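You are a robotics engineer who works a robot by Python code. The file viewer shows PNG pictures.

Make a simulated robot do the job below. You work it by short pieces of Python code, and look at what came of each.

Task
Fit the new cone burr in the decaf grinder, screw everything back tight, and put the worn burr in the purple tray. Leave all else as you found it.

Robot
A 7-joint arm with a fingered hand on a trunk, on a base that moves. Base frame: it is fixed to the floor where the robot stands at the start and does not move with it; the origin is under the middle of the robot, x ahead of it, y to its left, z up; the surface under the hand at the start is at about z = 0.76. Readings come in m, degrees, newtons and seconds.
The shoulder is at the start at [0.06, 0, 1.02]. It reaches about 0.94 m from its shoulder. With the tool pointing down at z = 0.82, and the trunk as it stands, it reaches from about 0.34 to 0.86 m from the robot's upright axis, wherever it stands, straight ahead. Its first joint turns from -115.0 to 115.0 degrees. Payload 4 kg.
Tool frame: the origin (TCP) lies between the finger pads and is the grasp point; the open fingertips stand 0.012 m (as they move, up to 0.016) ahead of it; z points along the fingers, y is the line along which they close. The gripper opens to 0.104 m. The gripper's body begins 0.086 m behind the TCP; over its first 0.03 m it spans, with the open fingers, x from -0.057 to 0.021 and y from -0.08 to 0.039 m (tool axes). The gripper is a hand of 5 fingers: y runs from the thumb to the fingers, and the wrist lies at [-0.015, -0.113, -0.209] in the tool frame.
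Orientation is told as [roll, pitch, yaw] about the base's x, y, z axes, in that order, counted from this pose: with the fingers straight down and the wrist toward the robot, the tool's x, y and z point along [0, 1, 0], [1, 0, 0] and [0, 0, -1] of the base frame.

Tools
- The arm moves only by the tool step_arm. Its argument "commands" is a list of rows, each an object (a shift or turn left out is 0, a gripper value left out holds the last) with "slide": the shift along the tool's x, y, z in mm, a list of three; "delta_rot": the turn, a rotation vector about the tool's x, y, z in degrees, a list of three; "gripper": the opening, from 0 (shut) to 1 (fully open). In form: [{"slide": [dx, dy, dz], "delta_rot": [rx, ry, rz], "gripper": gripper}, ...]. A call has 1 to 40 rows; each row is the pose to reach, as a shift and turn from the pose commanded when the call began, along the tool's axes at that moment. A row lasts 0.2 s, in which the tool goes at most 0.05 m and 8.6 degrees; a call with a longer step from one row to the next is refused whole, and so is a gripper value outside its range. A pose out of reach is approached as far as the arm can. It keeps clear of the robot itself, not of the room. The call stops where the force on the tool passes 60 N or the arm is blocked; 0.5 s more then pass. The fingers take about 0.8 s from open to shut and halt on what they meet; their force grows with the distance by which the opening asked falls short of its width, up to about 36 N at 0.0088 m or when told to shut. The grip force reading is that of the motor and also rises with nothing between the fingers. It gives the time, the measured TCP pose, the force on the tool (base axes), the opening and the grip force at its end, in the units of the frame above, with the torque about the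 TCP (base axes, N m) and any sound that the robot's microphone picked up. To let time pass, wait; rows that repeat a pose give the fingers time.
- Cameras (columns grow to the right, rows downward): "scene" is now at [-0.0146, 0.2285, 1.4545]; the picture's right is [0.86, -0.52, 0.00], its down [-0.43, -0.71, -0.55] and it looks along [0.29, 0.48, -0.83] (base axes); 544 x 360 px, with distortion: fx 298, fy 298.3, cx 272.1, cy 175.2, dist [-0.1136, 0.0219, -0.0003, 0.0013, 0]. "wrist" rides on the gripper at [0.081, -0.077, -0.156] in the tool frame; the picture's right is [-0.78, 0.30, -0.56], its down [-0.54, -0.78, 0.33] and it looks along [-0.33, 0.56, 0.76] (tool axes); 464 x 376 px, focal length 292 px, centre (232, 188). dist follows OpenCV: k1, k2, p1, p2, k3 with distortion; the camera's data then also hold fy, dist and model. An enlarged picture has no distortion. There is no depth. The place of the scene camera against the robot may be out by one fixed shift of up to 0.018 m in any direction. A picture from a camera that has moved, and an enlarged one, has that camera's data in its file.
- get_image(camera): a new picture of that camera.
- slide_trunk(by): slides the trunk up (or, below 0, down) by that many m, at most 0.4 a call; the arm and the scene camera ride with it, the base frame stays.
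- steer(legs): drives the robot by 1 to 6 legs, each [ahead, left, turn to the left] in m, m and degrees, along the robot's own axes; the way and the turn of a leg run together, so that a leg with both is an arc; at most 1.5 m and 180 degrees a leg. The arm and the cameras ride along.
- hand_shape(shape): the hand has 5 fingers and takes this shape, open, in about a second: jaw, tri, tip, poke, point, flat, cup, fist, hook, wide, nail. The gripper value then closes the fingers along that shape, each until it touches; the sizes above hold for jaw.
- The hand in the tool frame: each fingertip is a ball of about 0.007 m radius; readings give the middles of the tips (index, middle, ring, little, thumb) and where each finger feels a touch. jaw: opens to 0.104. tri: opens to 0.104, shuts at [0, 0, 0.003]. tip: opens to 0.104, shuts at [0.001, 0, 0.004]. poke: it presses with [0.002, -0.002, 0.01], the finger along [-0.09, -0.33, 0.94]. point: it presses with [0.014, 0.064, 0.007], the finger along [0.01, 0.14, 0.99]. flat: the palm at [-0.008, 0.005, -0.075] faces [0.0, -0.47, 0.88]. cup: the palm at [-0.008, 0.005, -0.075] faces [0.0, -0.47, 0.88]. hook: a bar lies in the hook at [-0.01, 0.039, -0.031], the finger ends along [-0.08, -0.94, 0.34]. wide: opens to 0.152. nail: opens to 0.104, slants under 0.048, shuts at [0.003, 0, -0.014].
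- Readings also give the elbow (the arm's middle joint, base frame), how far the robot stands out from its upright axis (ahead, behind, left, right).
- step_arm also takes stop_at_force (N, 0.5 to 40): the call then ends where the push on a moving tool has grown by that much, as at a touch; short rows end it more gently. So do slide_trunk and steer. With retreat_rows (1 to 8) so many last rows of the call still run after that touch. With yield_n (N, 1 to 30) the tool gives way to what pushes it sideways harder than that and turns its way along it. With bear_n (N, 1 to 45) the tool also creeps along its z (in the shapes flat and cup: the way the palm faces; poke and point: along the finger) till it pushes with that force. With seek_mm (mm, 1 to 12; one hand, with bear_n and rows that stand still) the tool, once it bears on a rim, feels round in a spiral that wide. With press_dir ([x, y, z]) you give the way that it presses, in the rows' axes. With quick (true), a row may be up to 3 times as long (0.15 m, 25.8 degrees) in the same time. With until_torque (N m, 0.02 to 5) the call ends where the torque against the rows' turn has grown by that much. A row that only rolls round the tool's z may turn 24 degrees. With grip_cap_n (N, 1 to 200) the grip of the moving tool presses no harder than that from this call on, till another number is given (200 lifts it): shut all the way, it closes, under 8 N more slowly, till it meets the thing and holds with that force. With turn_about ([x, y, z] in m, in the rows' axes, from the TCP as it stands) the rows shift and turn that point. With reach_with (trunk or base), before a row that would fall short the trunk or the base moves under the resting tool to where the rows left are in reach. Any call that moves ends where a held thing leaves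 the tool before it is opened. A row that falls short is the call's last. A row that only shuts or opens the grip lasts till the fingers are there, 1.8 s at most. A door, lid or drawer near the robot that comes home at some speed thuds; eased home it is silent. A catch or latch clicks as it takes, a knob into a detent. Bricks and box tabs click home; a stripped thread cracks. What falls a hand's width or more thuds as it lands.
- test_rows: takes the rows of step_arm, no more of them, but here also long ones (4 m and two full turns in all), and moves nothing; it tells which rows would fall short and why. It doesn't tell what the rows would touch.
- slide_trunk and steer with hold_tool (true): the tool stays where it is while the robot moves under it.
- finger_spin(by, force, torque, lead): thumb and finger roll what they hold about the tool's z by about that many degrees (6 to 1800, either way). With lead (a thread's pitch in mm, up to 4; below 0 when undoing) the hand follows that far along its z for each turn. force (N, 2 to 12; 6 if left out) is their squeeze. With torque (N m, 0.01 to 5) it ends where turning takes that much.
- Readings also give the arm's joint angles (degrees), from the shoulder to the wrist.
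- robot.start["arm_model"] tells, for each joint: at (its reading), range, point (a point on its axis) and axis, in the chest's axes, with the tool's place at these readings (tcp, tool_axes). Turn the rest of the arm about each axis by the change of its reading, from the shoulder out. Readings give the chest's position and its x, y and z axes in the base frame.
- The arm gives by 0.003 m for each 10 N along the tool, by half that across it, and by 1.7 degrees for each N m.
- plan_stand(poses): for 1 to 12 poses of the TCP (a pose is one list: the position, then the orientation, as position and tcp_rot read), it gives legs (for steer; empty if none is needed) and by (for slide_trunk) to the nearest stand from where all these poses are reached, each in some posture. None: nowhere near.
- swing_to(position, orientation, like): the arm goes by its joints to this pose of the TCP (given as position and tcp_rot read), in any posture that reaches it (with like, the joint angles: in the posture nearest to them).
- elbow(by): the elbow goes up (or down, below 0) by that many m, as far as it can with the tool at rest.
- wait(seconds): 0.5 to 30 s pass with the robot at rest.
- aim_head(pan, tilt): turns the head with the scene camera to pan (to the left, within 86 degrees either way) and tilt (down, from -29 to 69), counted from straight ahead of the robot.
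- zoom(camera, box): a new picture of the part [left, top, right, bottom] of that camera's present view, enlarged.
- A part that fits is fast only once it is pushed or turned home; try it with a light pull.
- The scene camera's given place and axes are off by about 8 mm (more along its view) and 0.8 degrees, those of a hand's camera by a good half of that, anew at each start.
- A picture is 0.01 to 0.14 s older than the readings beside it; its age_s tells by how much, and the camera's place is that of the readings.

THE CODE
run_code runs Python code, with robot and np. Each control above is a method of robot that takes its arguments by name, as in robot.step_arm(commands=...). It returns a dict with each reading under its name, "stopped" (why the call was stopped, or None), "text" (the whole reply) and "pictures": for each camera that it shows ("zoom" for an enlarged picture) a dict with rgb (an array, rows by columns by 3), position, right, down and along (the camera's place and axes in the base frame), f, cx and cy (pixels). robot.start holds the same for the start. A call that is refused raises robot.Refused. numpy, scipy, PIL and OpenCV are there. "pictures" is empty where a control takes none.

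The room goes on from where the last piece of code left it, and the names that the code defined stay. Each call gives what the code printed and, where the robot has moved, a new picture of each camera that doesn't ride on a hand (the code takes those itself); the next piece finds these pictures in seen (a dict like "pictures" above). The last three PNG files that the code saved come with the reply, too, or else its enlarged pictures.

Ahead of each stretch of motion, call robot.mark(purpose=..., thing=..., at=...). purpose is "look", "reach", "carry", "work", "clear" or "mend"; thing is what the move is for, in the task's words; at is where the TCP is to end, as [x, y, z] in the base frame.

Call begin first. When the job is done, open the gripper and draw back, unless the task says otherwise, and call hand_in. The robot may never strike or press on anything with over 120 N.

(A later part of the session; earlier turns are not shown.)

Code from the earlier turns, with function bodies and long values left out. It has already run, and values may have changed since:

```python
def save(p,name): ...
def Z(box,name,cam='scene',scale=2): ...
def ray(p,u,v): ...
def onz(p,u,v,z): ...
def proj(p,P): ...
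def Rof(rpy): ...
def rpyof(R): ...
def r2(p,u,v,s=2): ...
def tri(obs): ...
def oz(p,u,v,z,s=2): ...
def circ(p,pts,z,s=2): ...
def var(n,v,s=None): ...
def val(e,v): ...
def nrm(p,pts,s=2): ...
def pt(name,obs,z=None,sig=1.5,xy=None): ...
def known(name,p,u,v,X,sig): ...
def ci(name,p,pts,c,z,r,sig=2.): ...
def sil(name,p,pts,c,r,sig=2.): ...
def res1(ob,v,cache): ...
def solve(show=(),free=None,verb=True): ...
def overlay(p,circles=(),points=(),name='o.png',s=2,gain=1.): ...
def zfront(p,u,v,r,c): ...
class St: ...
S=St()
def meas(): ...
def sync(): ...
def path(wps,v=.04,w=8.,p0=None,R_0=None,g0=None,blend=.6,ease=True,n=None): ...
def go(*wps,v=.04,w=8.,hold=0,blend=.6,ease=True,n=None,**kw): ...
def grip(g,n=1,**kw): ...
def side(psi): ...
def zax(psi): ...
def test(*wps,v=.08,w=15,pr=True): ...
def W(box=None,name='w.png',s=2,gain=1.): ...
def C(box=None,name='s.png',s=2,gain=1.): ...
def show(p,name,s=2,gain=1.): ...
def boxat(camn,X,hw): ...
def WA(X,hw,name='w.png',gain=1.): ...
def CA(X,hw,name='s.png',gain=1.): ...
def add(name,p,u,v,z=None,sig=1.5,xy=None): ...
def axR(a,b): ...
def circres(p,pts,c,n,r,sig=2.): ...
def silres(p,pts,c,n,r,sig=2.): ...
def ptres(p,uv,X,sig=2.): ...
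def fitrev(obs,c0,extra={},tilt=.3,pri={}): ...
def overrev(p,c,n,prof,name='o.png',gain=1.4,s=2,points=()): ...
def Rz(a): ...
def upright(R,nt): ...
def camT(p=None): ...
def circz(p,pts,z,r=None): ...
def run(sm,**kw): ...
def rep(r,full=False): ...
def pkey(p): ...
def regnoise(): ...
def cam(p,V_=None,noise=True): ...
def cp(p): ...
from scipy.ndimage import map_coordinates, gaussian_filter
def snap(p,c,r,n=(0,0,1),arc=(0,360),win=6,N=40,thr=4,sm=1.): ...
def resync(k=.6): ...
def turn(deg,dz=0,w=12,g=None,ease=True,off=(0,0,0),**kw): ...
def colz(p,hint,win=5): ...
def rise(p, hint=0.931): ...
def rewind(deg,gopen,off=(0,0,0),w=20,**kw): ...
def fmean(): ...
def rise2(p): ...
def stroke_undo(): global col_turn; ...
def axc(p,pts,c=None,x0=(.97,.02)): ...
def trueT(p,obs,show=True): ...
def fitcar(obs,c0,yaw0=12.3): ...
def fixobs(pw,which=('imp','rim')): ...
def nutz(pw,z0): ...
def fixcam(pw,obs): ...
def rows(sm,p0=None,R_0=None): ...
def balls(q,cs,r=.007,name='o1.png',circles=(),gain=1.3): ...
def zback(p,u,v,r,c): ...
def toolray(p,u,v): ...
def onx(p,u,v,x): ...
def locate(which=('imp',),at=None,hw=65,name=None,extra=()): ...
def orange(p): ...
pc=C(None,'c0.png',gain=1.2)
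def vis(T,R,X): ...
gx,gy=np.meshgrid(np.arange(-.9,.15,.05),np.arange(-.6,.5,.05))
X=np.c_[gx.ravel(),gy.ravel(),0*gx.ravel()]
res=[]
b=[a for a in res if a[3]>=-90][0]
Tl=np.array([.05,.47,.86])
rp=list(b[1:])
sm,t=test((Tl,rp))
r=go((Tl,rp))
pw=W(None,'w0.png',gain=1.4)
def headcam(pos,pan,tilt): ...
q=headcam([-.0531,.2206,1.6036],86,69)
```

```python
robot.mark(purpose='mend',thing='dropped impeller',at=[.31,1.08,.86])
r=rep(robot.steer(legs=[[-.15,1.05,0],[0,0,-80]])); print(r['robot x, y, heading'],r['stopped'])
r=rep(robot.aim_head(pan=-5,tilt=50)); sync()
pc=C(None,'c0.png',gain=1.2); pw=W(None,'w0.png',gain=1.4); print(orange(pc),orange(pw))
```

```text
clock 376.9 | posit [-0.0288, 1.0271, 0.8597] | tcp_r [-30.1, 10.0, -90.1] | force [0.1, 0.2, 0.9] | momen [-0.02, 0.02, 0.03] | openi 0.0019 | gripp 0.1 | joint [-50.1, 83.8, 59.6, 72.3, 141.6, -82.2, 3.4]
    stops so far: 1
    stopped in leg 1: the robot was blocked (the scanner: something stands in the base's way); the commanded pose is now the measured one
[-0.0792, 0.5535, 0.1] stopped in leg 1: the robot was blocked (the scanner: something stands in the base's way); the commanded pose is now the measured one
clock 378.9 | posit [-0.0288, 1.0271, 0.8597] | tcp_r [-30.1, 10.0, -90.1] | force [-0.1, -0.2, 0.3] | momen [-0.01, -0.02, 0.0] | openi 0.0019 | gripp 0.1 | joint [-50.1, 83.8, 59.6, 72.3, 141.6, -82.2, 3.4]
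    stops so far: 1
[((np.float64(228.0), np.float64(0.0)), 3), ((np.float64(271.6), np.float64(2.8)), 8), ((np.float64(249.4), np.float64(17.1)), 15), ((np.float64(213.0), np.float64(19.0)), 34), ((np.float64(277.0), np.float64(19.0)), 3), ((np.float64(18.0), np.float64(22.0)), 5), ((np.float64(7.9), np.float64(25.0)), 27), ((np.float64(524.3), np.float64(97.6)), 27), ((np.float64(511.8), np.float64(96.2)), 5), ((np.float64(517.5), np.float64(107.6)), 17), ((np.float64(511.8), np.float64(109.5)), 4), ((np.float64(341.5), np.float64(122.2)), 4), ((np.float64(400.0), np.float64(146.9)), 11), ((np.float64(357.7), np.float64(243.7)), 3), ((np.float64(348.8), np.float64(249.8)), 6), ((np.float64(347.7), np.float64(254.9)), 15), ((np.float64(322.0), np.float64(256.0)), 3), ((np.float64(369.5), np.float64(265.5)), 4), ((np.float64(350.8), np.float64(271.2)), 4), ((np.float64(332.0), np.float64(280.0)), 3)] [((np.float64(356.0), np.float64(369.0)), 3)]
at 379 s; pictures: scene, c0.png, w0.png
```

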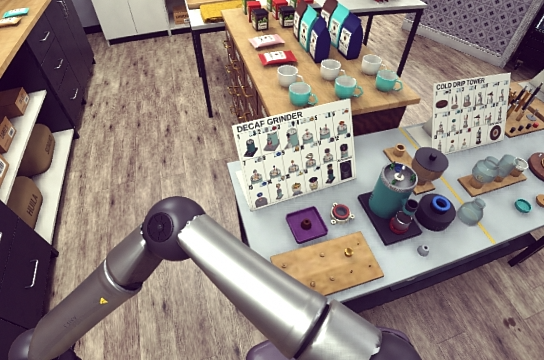

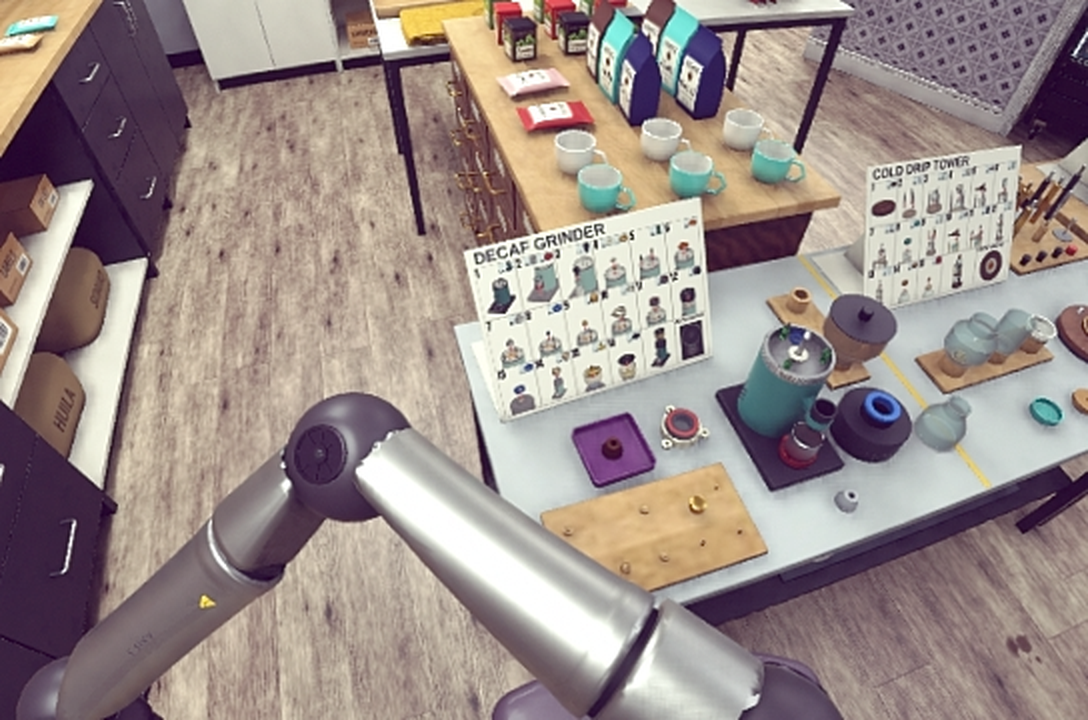

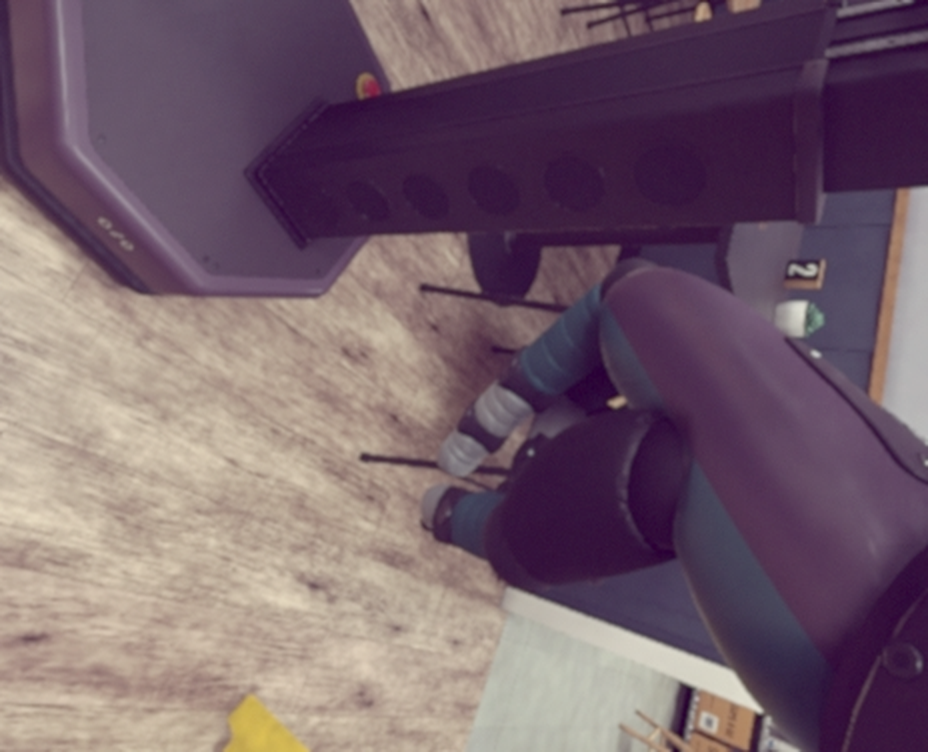

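```python
pc_b1=pc
r=rep(robot.aim_head(pan=-75,tilt=55))
pc=C(None,'c0.png',gain=1.2); print(orange(pc))
```

```text
clock 380.7 | posit [-0.0288, 1.0271, 0.8597] | tcp_r [-30.1, 10.0, -90.1] | force [0.1, 0.4, -0.3] | momen [0.02, 0.01, 0.02] | openi 0.0019 | gripp 0.1 | joint [-50.1, 83.8, 59.6, 72.3, 141.6, -82.2, 3.4]
    stops so far: 1
[((np.float64(129.2), np.float64(23.9)), 22), ((np.float64(133.4), np.float64(35.2)), 9), ((np.float64(141.7), np.float64(42.7)), 3), ((np.float64(182.5), np.float64(52.5)), 4), ((np.float64(83.5), np.float64(141.6)), 11), ((np.float64(7.8), np.float64(177.9)), 9), ((np.float64(161.3), np.float64(240.7)), 3), ((np.float64(139.4), np.float64(252.5)), 32), ((np.float64(156.7), np.float64(260.7)), 3), ((np.float64(126.7), np.float64(279.0)), 3), ((np.float64(152.7), np.float64(282.0)), 3)]
at 381 s; pictures: scene, c0.png
```

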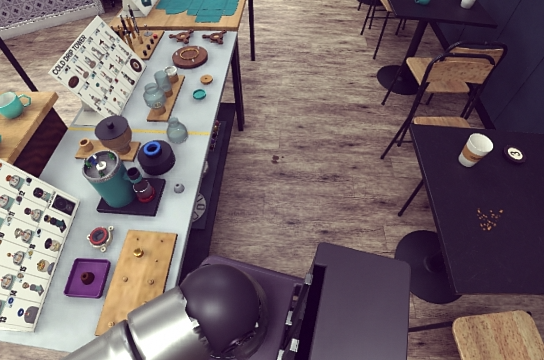

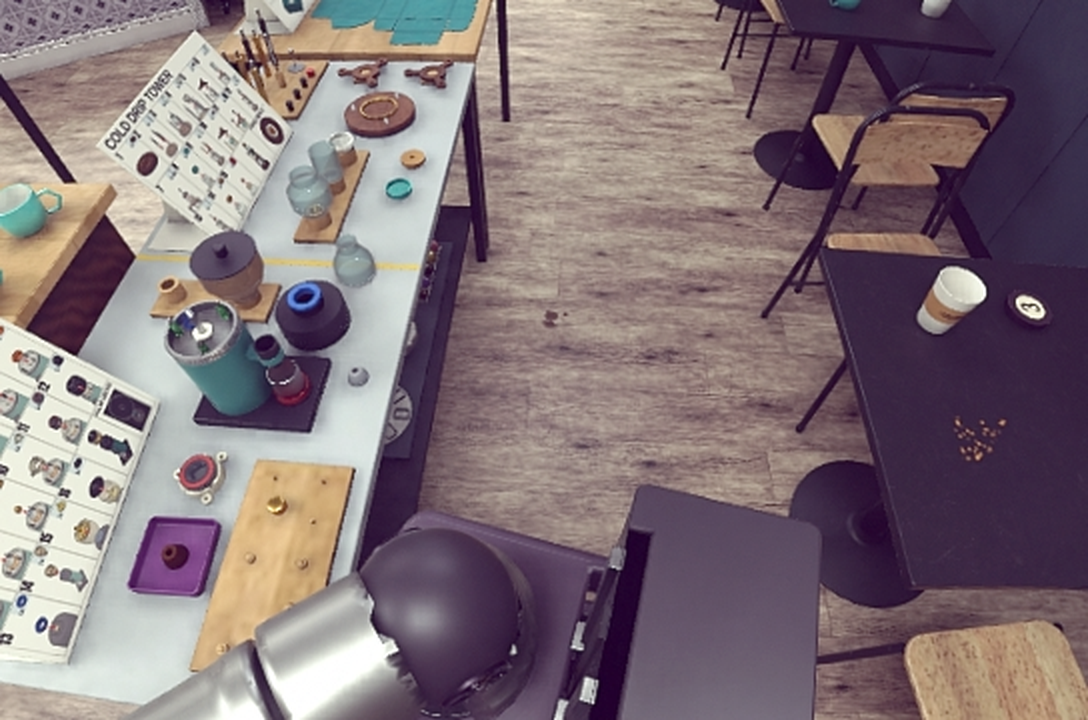

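```python
robot.mark(purpose='mend',thing='dropped impeller',at=[-.04,1.42,.86])
r=rep(robot.steer(legs=[[-.15,.07,0],[-.05,.38,-20]])); print(r['robot x, y, heading'],r['stopped'])
r=rep(robot.aim_head(pan=-40,tilt=55)); sync(); print(r['elbow'],r['stands out'])
pc=C(None,'c0.png',gain=1.2); print(orange(pc))
```

```text
clock 384.4 | posit [-0.007, 1.4289, 0.8607] | tcp_r [-30.1, 10.1, -109.9] | force [-0.3, 0.4, -0.2] | momen [-0.02, -0.01, 0.01] | openi 0.0019 | gripp 0.1 | joint [-50.0, 83.8, 59.7, 72.4, 141.6, -82.1, 3.4]
    stops so far: 1
[-0.2158, 0.9994, -19.7] None
clock 385.8 | posit [-0.0073, 1.4296, 0.8598] | tcp_r [-30.1, 10.0, -109.9] | force [-0.1, -0.1, -0.3] | momen [0.0, -0.01, 0.0] | openi 0.0019 | gripp 0.1 | joint [-50.1, 83.8, 59.6, 72.3, 141.6, -82.2, 3.4]
    stops so far: 1
[0.145, 1.1572, 1.2201] [0.365, 0.276, 0.607, 0.276]
[((np.float64(293.0), np.float64(5.0)), 3), ((np.float64(298.0), np.float64(6.3)), 3), ((np.float64(20.0), np.float64(26.0)), 3), ((np.float64(53.0), np.float64(101.7)), 3), ((np.float64(93.0), np.float64(111.0)), 3), ((np.float64(32.0), np.float64(115.0)), 3), ((np.float64(242.1), np.float64(125.7)), 17), ((np.float64(69.0), np.float64(126.0)), 3), ((np.float64(254.7), np.float64(131.7)), 3), ((np.float64(230.0), np.float64(139.7)), 3), ((np.float64(249.7), np.float64(144.7)), 3), ((np.float64(243.0), np.float64(157.0)), 3), ((np.float64(189.6), np.float64(253.0)), 50)]
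at 386 s; pictures: scene, c0.png
```

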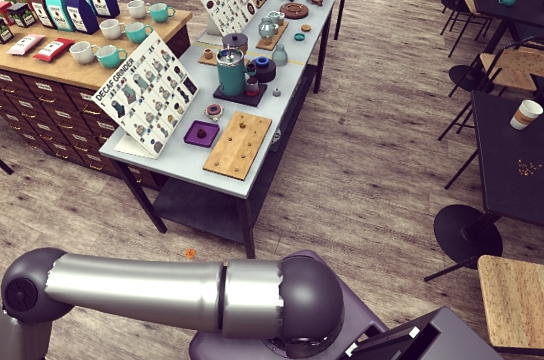

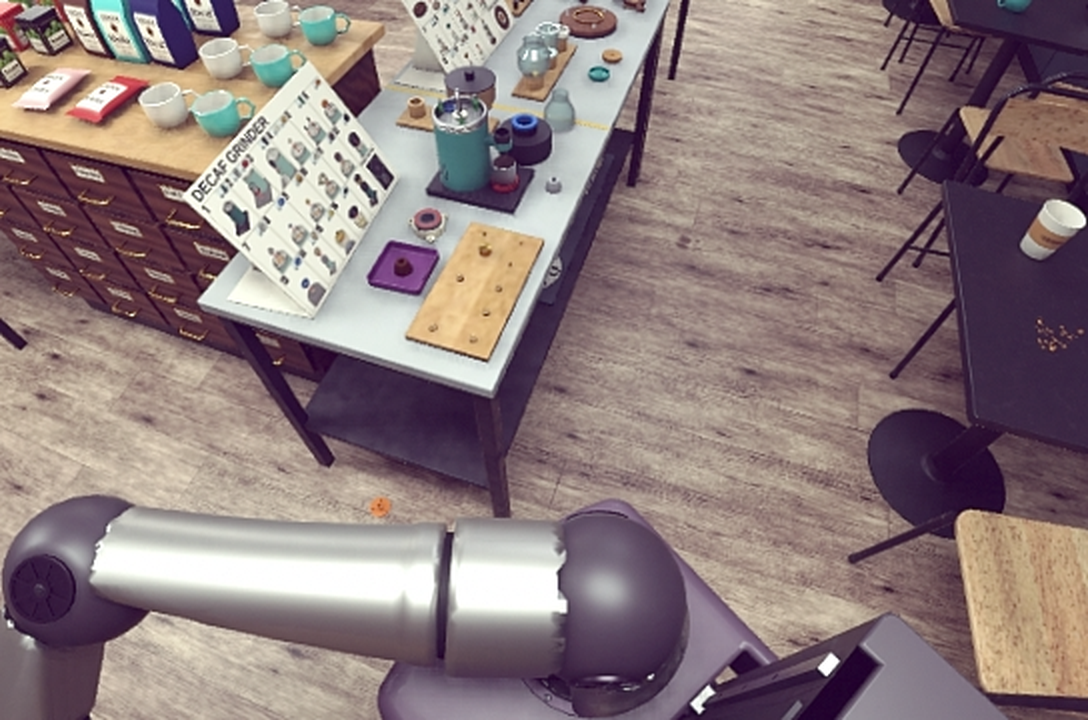

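```python
pz=C([160,233,220,273],'c0.png',gain=1.1)
for nme,uv,z in [('imp',(380,506),.005),('leg near',(501,516),0),('leg far',(326,464),0),('corner near',(492,388),.761),('corner far',(199,300),.761)]: print(nme,oz(pc,*uv,z).round(3))
print(pc['position'])
```

```text
imp [0.527 0.814 0.005]
leg near [0.216 0.661 0.   ]
leg far [0.751 0.795 0.   ]
corner near [0.167 0.684 0.761]
corner far [0.774 0.808 0.761]
[-0.1725  1.0951  1.6221]
at 386 s; pictures: c0.png
```

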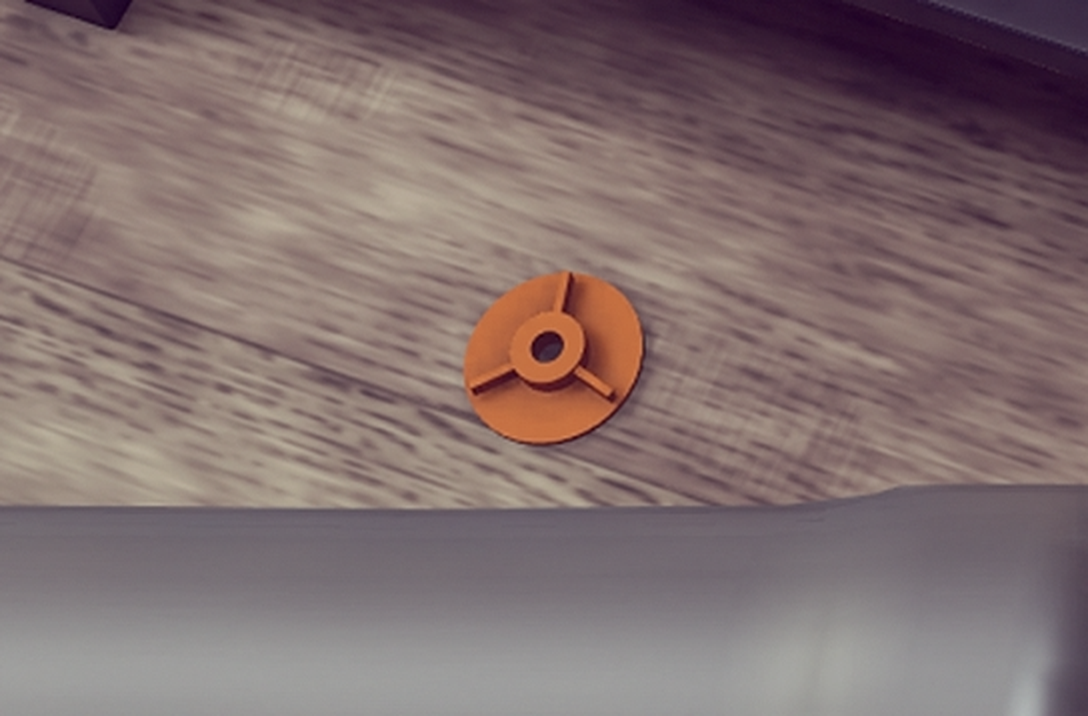

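```python
pz_f=pz
IF=oz(pz,548,346,.012); print('hub',IF)
for uv in [(568,275),(473,387),(612,392)]:
    d=oz(pz,*uv,.0085)-IF; print(np.degrees(np.arctan2(d[1],d[0])).round(1),np.linalg.norm(d[:2]).round(4))
print(circ(pz,[(465,365),(500,290),(575,272),(641,330),(625,395),(540,443),(480,415)],.003))
for z in (.1,.15,.2): print(z,oz(pc,307,413,z).round(3),oz(pc,487,488,z).round(3))
for l in S.log:
    if l.get('shape')=='nail': print(l['clock'],l['opening'],l['fingertips'][0],l['fingertips'][4],l.get('touch'),l['position'])
```

```text
hub [0.5244 0.8153 0.012 ]
-63.8 0.0257
58.4 0.0266
177.7 0.0266
(array([0.5251, 0.8153]), np.float64(0.0293), np.float64(0.66))
0.1 [0.854 0.719 0.1  ] [0.267 0.641 0.1  ]
0.15 [0.821 0.732 0.15 ] [0.252 0.656 0.15 ]
0.2 [0.787 0.744 0.2  ] [0.238 0.671 0.2  ]
318.7 0.0976 [-0.0004, 0.0582, 0.0024] [0.0002, -0.0581, 0.0018] None [0.5347, 0.2403, 1.013]
321.0 0.0319 [0.0028, 0.023, -0.0125] [0.0032, -0.0241, -0.0148] None [0.5347, 0.2403, 1.013]
at 386 s; pictures: none, as the robot has not moved
```

```python
IF=np.array([.525,.8153,0.]); Rf=Rof([0,0,-32.6])
print(robot.plan_stand(poses=[[.525,.8153,-.005,0,0,-32.6],[.525,.8153,.1,0,0,-32.6]])['text'][:300])
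resync(1.)
Tl=np.array([.44,.97,.88])
wps=(([.25,1.28,.88],Rof([-10,3,-65]),.55),(Tl,Rf,.55))
sm,t=test(*wps); assert 'every row' in t
robot.mark(purpose='mend',thing='dropped impeller',at=[.525,.815,.0])
r=rep(robot.hand_shape(shape='nail')); S.g=1.
r=go(*wps,v=.045,grip_cap_n=6); assert not r['stopped'] and 'out of reach' not in r['text']
print(r['elbow'],r['fingertips'])
pw=W(None,'w0.png',gain=1.2)
pn=WA(S.p+[0,0,.012],75,'w1.png',gain=1.5)
```

```text
legs: [[0.15, 0.0, 0.0]]
by: -0.7
resync d(mm) [-0.2034 -0.0754 -0.5518] rot [ 0.02 -0.02 -0.05]
9 every row is in reach

clock 386.7 | posit [-0.0073, 1.4296, 0.8598] | tcp_r [-30.1, 10.0, -109.9] | force [-0.2, 0.2, 0.1] | momen [-0.02, -0.02, 0.01] | openi 0.0915 | gripp 0.1 | joint [-50.1, 83.8, 59.6, 72.3, 141.6, -82.2, 3.4]
    stops so far: 1
clock 390.6 | posit [0.4406, 0.9682, 0.8804] | tcp_r [-0.1, 0.1, -32.5] | force [0.3, -0.2, -0.2] | momen [-0.02, 0.0, -0.03] | openi 0.0579 | gripp 0.1 | joint [0.2, 63.6, 34.8, 87.8, 77.9, -42.8, -71.2]
    joints allow a turn about the tool's z of: [120.0, -160.0]
    stops so far: 1
[0.1382, 0.8751, 1.3419] [[-0.0002, 0.0354, -0.0069], [-0.0088, -0.0046, -0.0464], [-0.0249, -0.0072, -0.0556], [-0.0358, -0.0093, -0.0619], [0.0002, -0.037, -0.0083]]
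at 391 s; pictures: scene, w0.png, w1.png
```

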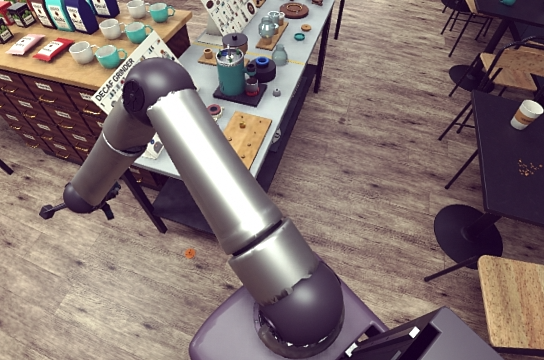

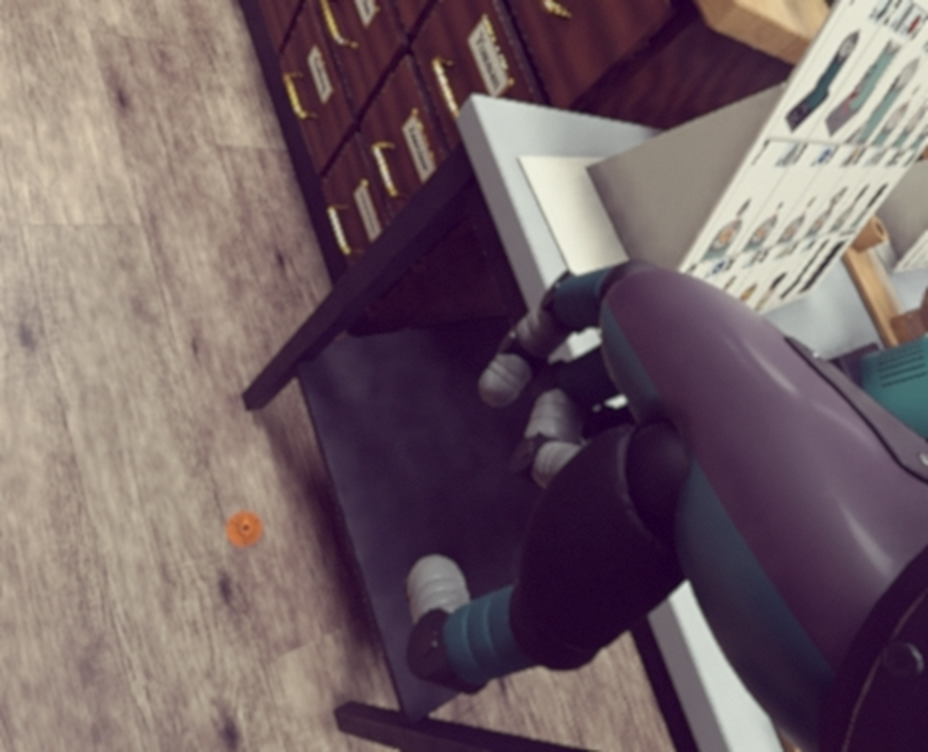

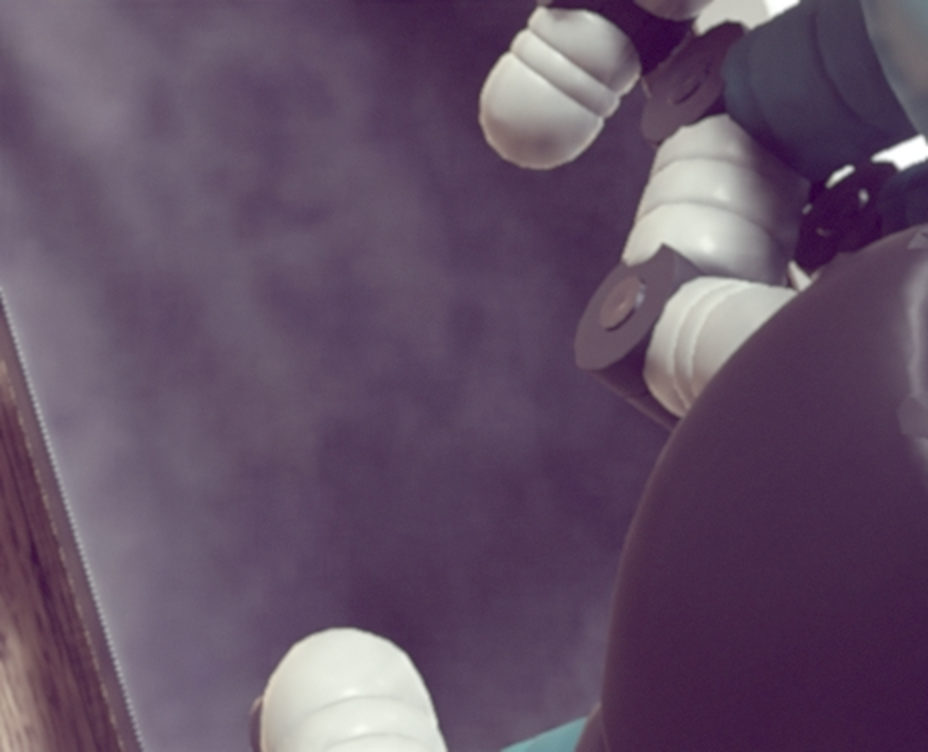

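```python
TR0=S.r['trunk travel left (down, up)']; print(TR0)
for by in (-.38,-.37):
    r=rep(robot.slide_trunk(by=by)); assert not r['stopped']; S.p=S.p+[0,0,by]
print(r['elbow'],r['trunk travel left (down, up)'],r['chest position']); resync(1.)
sm,t=test((IF+[0,0,.06],),(IF+[0,0,-.005],))
pz=CA(IF,25,'c0.png'); pw=W(None,'w0.png',gain=1.1)
```

```text
[-0.766, 0.224]
clock 395.6 | posit [0.44, 0.968, 0.5018] | tcp_r [0.0, 0.1, -32.5] | force [0.8, -0.4, 0.4] | momen [0.0, -0.01, -0.01] | openi 0.0579 | gripp 0.2 | joint [0.5, 63.8, 35.4, 87.9, 77.5, -43.1, -71.2]
    stops so far: 1
clock 400.5 | posit [0.4402, 0.9668, 0.1317] | tcp_r [0.0, 0.1, -32.5] | force [-0.3, -0.8, 0.9] | momen [-0.01, 0.03, -0.02] | openi 0.0579 | gripp 0.1 | joint [0.5, 63.9, 35.2, 87.8, 77.4, -43.0, -71.1]
    stops so far: 1
[0.1361, 0.8731, 0.5941] [-0.016, 0.974] [-0.2137, 1.0036, 0.4386]
resync d(mm) [-0.2722 -2.1731  1.4675] rot [0.03 0.13 0.04]
4 every row is in reach
at 400 s; pictures: scene, c0.png, w0.png
```

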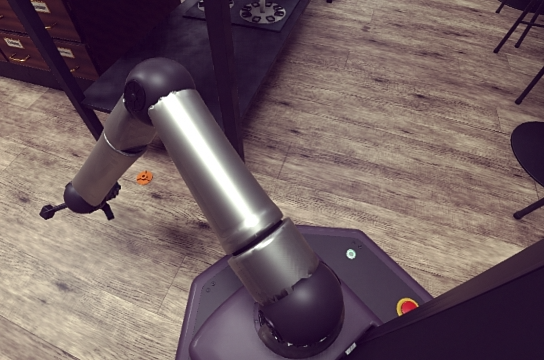

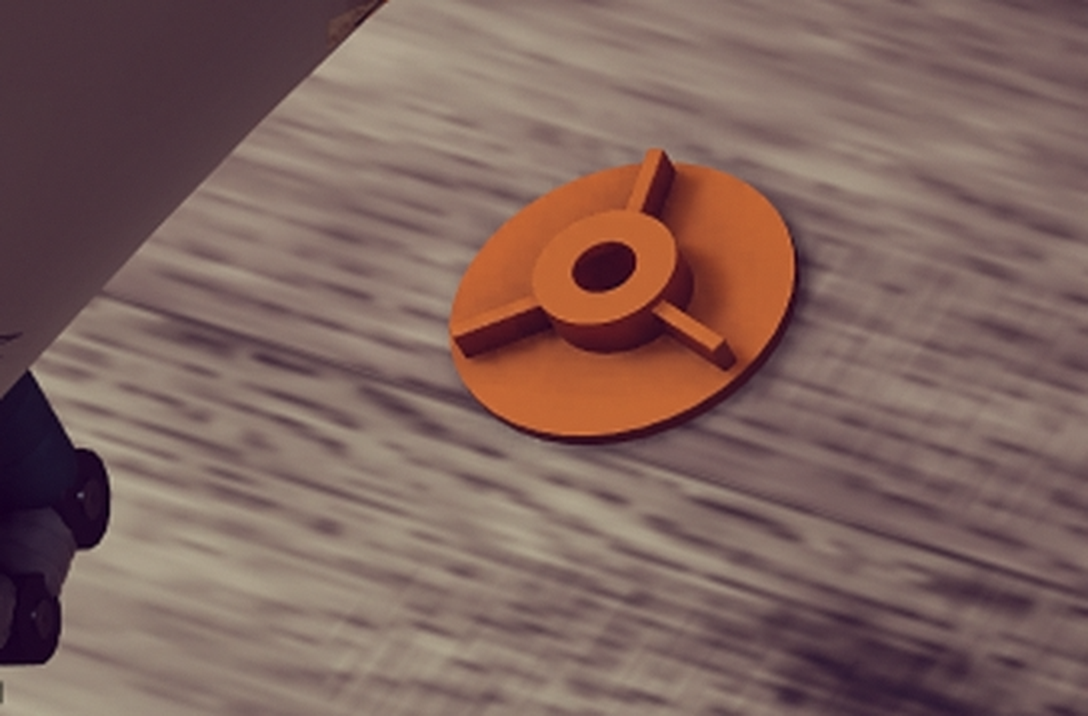

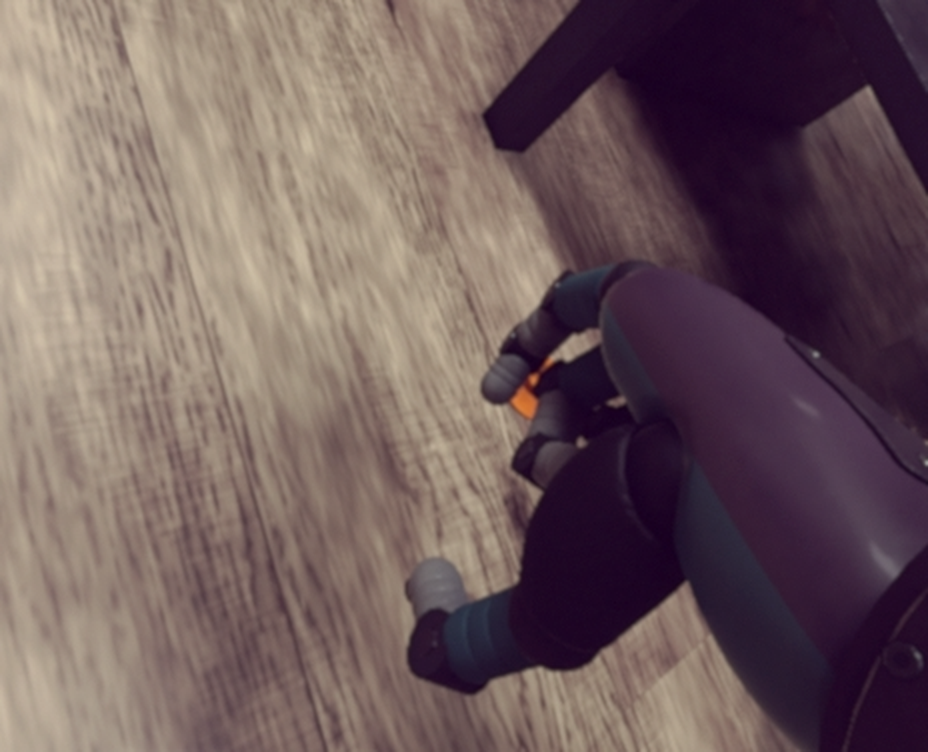

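```python
print(circ(pz,[(450,330),(480,240),(560,185),(700,165),(780,215),(790,300),(720,390),(580,437),(490,410)],.003), oz(pz,604,266,.012))
r=go((IF+[-.005,.015,.07],),(IF+[0,0,.04],),v=.035); assert not r['stopped'] and 'out of reach' not in r['text']
print(r['elbow'],r['fingertips'])
pw=WA(IF+[0,0,.01],85,'w0.png',gain=1.3)
pz=CA(IF+[0,0,.025],25,'c0.png',gain=1.3)
```

```text
(array([0.5257, 0.8073]), np.float64(0.0294), np.float64(0.39)) [0.5256 0.8071 0.012 ]
clock 403.3 | posit [0.5273, 0.8165, 0.0404] | tcp_r [0.0, 0.1, -32.5] | force [-0.1, -0.6, 0.6] | momen [-0.01, 0.01, -0.01] | openi 0.0579 | gripp 0.1 | joint [7.0, 84.6, 33.0, 54.7, 86.5, -30.9, -100.7]
    joints allow a turn about the tool's z of: [50.0, -20.0]
    stops so far: 1
[0.1512, 0.8281, 0.4709] [[-0.0002, 0.0354, -0.0069], [-0.0088, -0.0046, -0.0464], [-0.0249, -0.0072, -0.0556], [-0.0358, -0.0093, -0.0619], [0.0002, -0.037, -0.0083]]
at 403 s; pictures: scene, w0.png, c0.png
```

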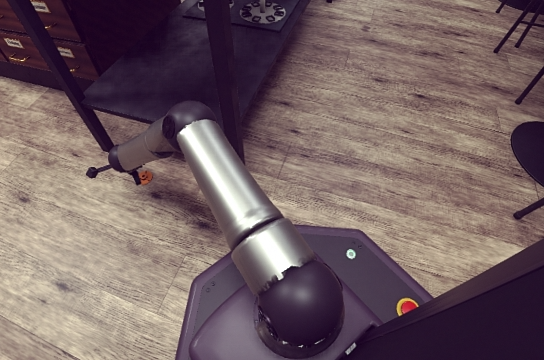

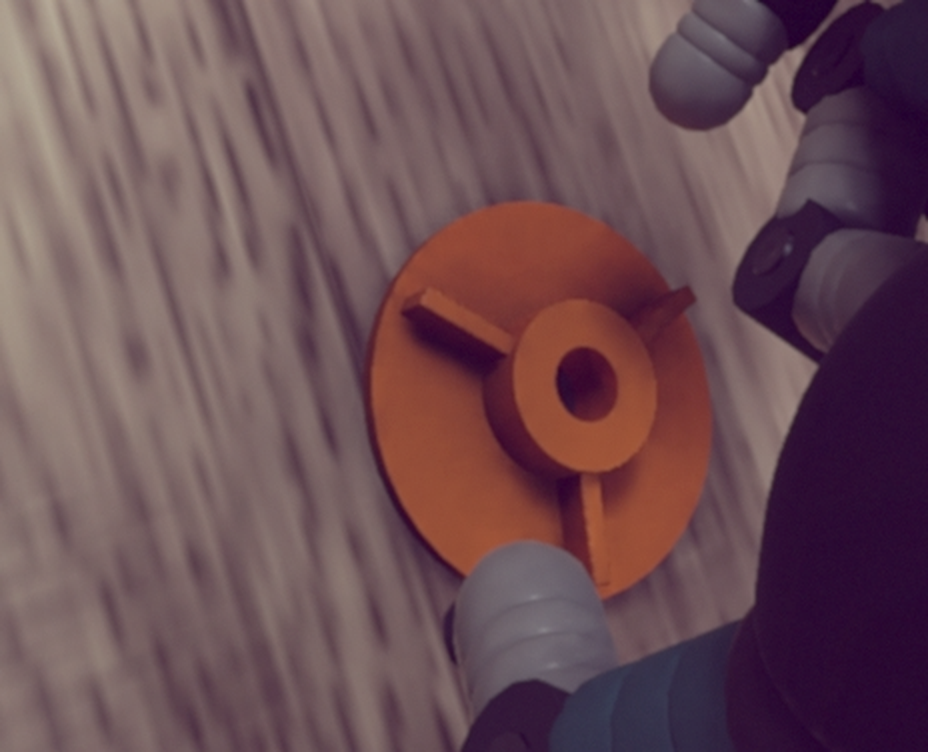

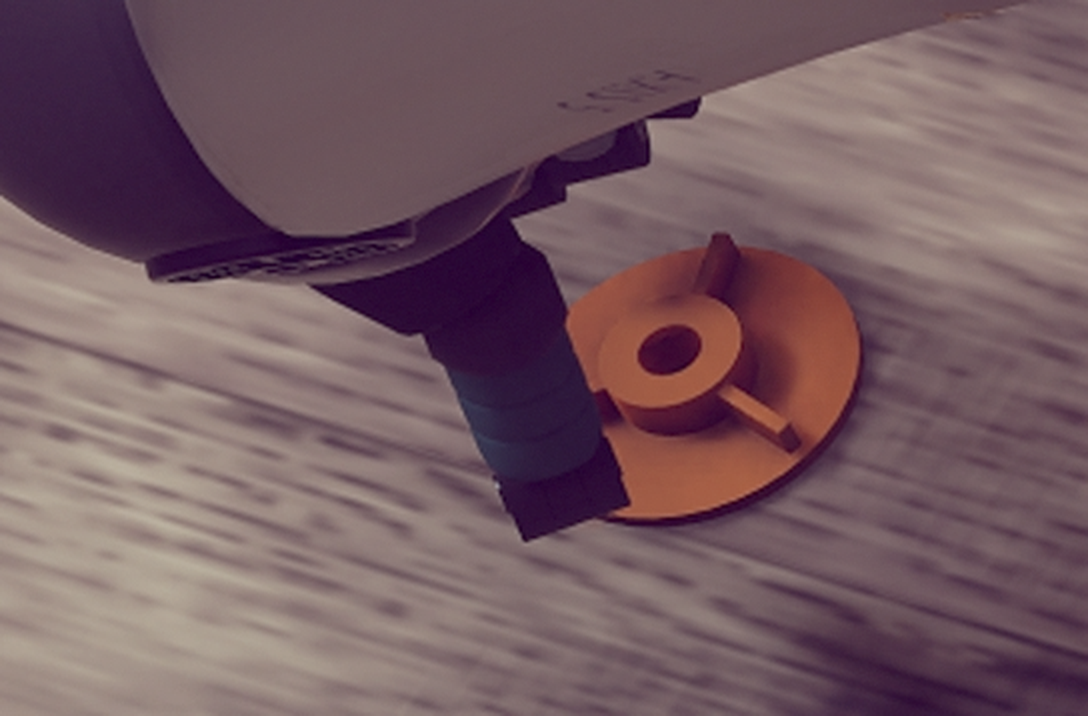

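```python
def fitimp(pw,c0,n0=(0,0,1),tilt=.02,arc=(0,360),name='o.png',win=8,it=2,pri={}):
    c,n=np.array(c0,float),np.array(n0,float)
    a=np.asarray(pw['rgb']).astype(float); sat=(a[...,0]-a[...,2])/(a.sum(2)+30); om=gaussian_filter(sat,1.5)
    def ok(P):
        if not len(P): return P
        return np.array([q for q in P if om[max(int(q[1]/2)-3,0):int(q[1]/2)+4,max(int(q[0]/2)-3,0):int(q[0]/2)+4].max()>.22])
    for k in range(it):
        w=win if k==0 else 3
        obs=[('c',pw,ok(snap(pw,c,.029,n=n,win=w,N=60,arc=arc)),0,.029),('c',pw,ok(snap(pw,c+.009*n,.0121,n=n,win=w,N=24,thr=3)),.009,.0121),('c',pw,ok(snap(pw,c+.009*n,.0053,n=n,win=w,N=16)),.009,.0053)]
        c,n,_=fitrev([o for o in obs if len(o[2])],c,tilt=tilt,pri=pri)
    overrev(pw,c,n,[(0,.029),(.009,.0121),(.009,.0053),(-.003,.029)],name=name)
    T,R=camT(pw); print('in tool (mm)',(R.T@(c-T)*1000).round(1),'n',(R.T@n).round(3)); return c,n,T,R
c0=oz(cp(pw),586,384,.012)-[0,0,.009]; print(c0)
c,n,T,R=fitimp(pw,c0); print(T,S.p)
for uv in [(425,293),(690,290),(600,582)]:
    d=oz(cp(pw),*uv,c[2]+.0055)-c; print(np.degrees(np.arctan2(d[1],d[0])).round(1),np.linalg.norm(d[:2]).round(4))
```

```text
[0.5221 0.7976 0.003 ]
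c [0.5222 0.7967 0.0018] sd [0.0733 0.291  0.4136] n [ 0.0033 -0.0041  1.    ] tilt 0.3 sd [0.2987 0.2635] {} rms 0.35
c [0.5222 0.7968 0.0018] sd [0.0727 0.2869 0.4107] n [ 0.0035 -0.0046  1.    ] tilt 0.33 sd [0.2815 0.2629] {} rms 0.34
in tool (mm) [-16.8   7.2  37.5] n [-0.002  0.003 -1.   ]
[0.5253 0.8148 0.0394] [0.525  0.8153 0.04  ]
55.3 0.0263
-62.3 0.0276
178.5 0.0264
at 403 s; pictures: o.png
```

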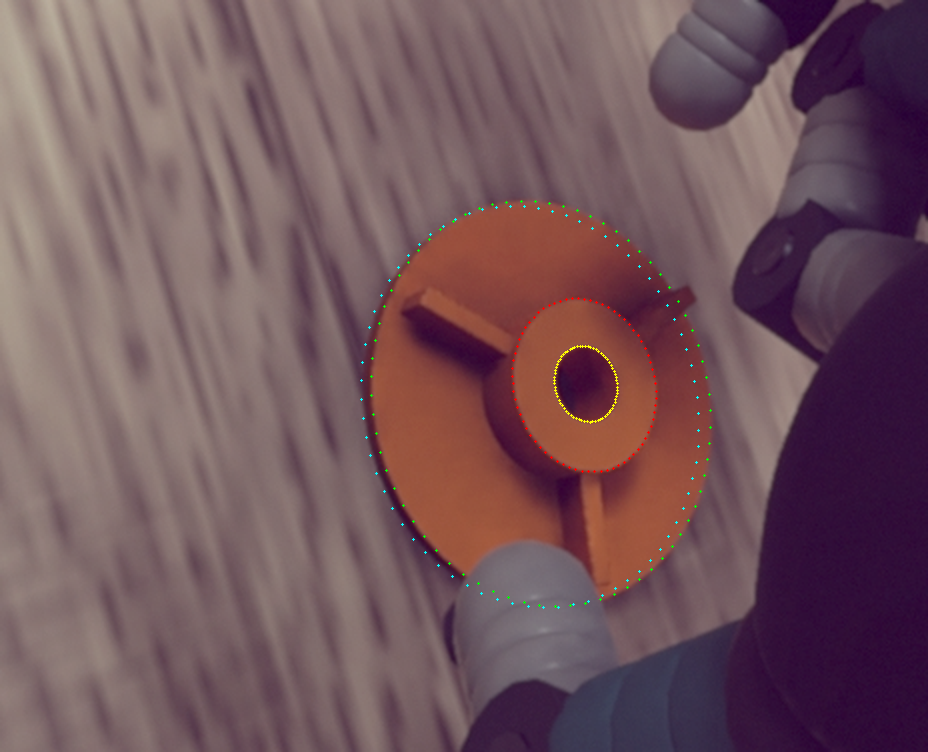

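```python
IF=np.array([c[0],c[1],0.]); d=IF-T; d[2]=0
tgt=S.p+d-R@np.array([.0015,-.0008,0]); tgt[2]=.003
r=go((tgt+[0,0,.018],None,.52),(tgt,None,.5),v=.008,stop_at_force=3)
print(r['fingertips'])
pw=WA(IF+[0,0,.005],90,'w0.png',gain=1.4)
c,n,T,R=fitimp(pw,c,pri={'z':(.002,.0006)}); print(T,S.p)
pz=CA(IF+[0,0,.01],20,'c0.png',gain=1.5)
```

```text
clock 405.6 | posit [0.5242, 0.7965, 0.0031] | tcp_r [0.0, 0.1, -32.5] | force [0.5, 0.1, 1.0] | momen [0.01, 0.02, -0.01] | openi 0.0529 | gripp 0.1 | joint [7.5, 89.9, 32.3, 49.5, 85.9, -28.2, -102.4]
    joints allow a turn about the tool's z of: [50.0, -20.0]
    stops so far: 1
[[0.0002, 0.0328, -0.0102], [-0.0088, -0.0046, -0.0464], [-0.0249, -0.0072, -0.0556], [-0.0358, -0.0093, -0.0619], [0.0001, -0.0338, -0.0118]]
c [0.5223 0.7981 0.0023] sd [0.0633 0.1978 0.2612] n [0.     0.0008 1.    ] tilt 0.04 sd [0.2595 0.2341] {} rms 0.4
c [0.5223 0.7982 0.0023] sd [0.0626 0.1961 0.2598] n [-0.0001  0.0008  1.    ] tilt 0.04 sd [0.2541 0.2296] {} rms 0.44
in tool (mm) [ 0.6 -0.8  0.3] n [ 0.001 -0.003 -1.   ]
[0.5227 0.7972 0.0026] [0.5218 0.7956 0.003 ]
at 406 s; pictures: scene, w0.png, o.png, c0.png
```

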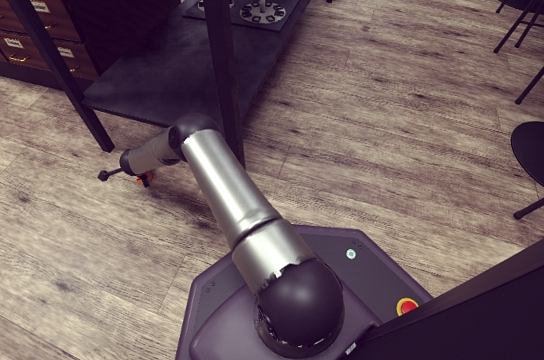

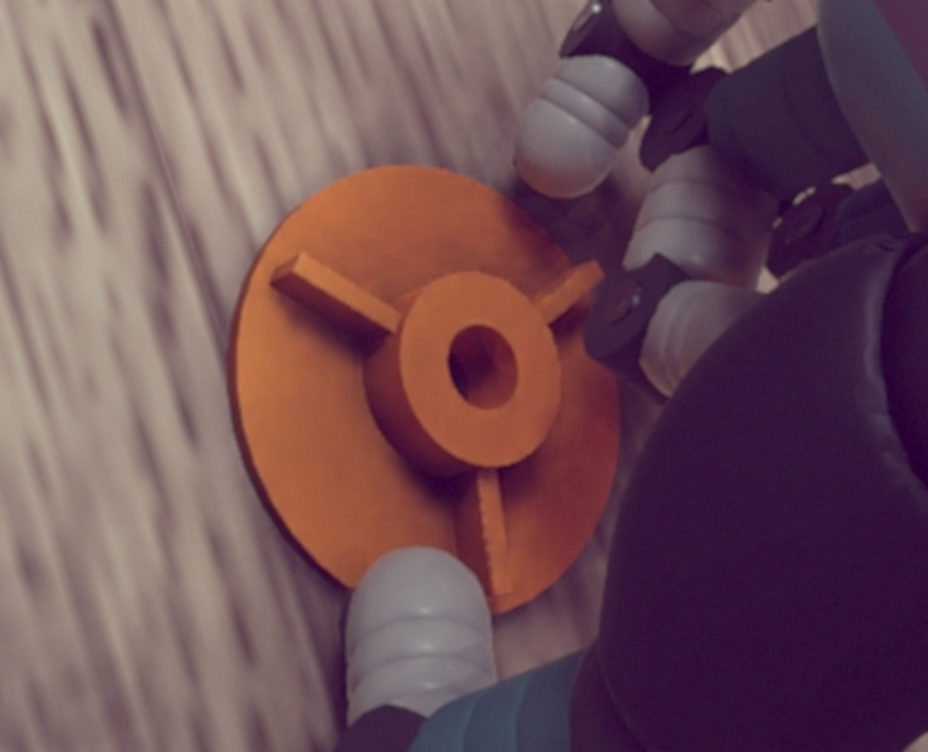

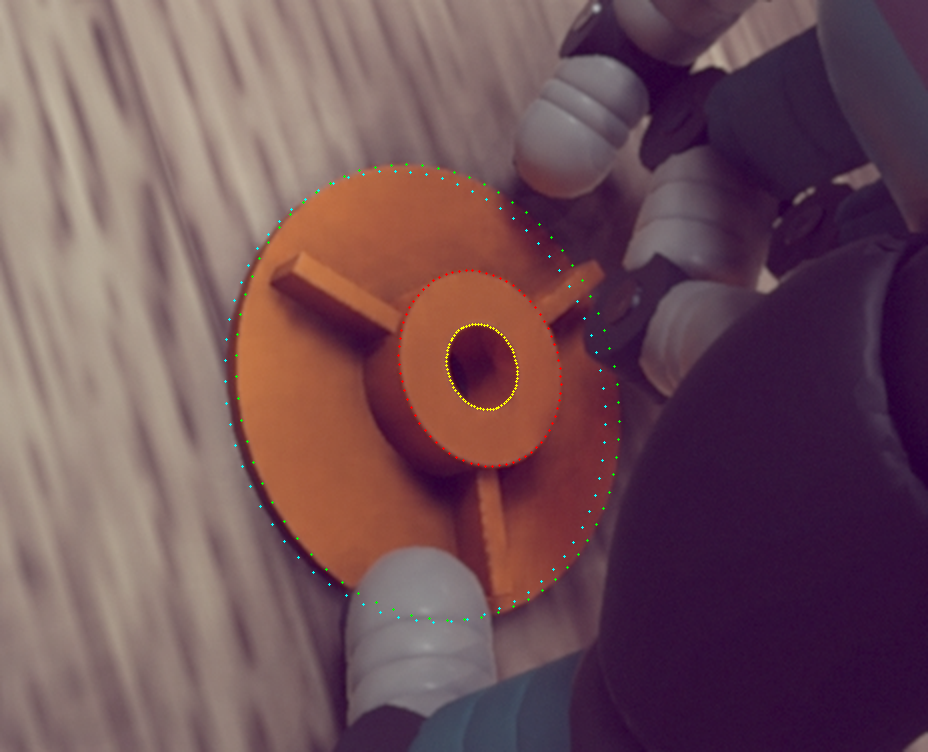

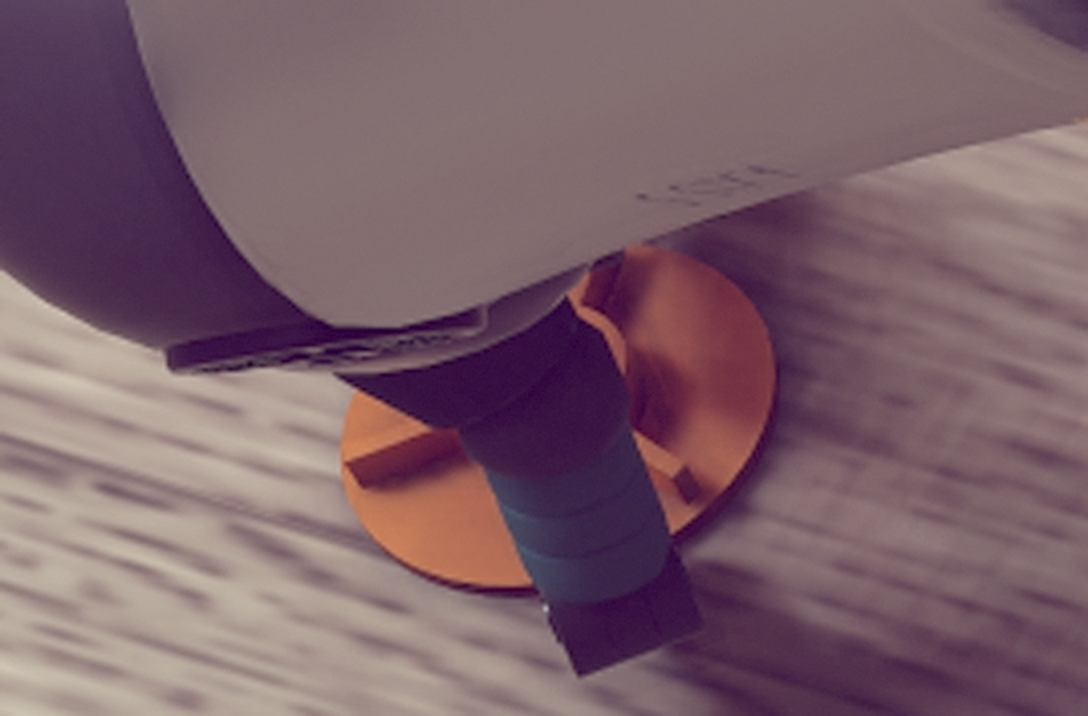

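```python
T,R=camT(pw)
p1=WA(T+R@[0,.032,-.004],32,'w0.png',gain=2.2)
p2=WA(T+R@[0,-.033,-.006],32,'w1.png',gain=2.2)
pts=[T+R@[x,y,-.001] for x in(-.004,.004) for y in (.029,.032,.035)]
overlay(p1,points=pts,name='o.png',gain=2.2)
```

```text
at 406 s; pictures: w0.png, w1.png, o.png
```

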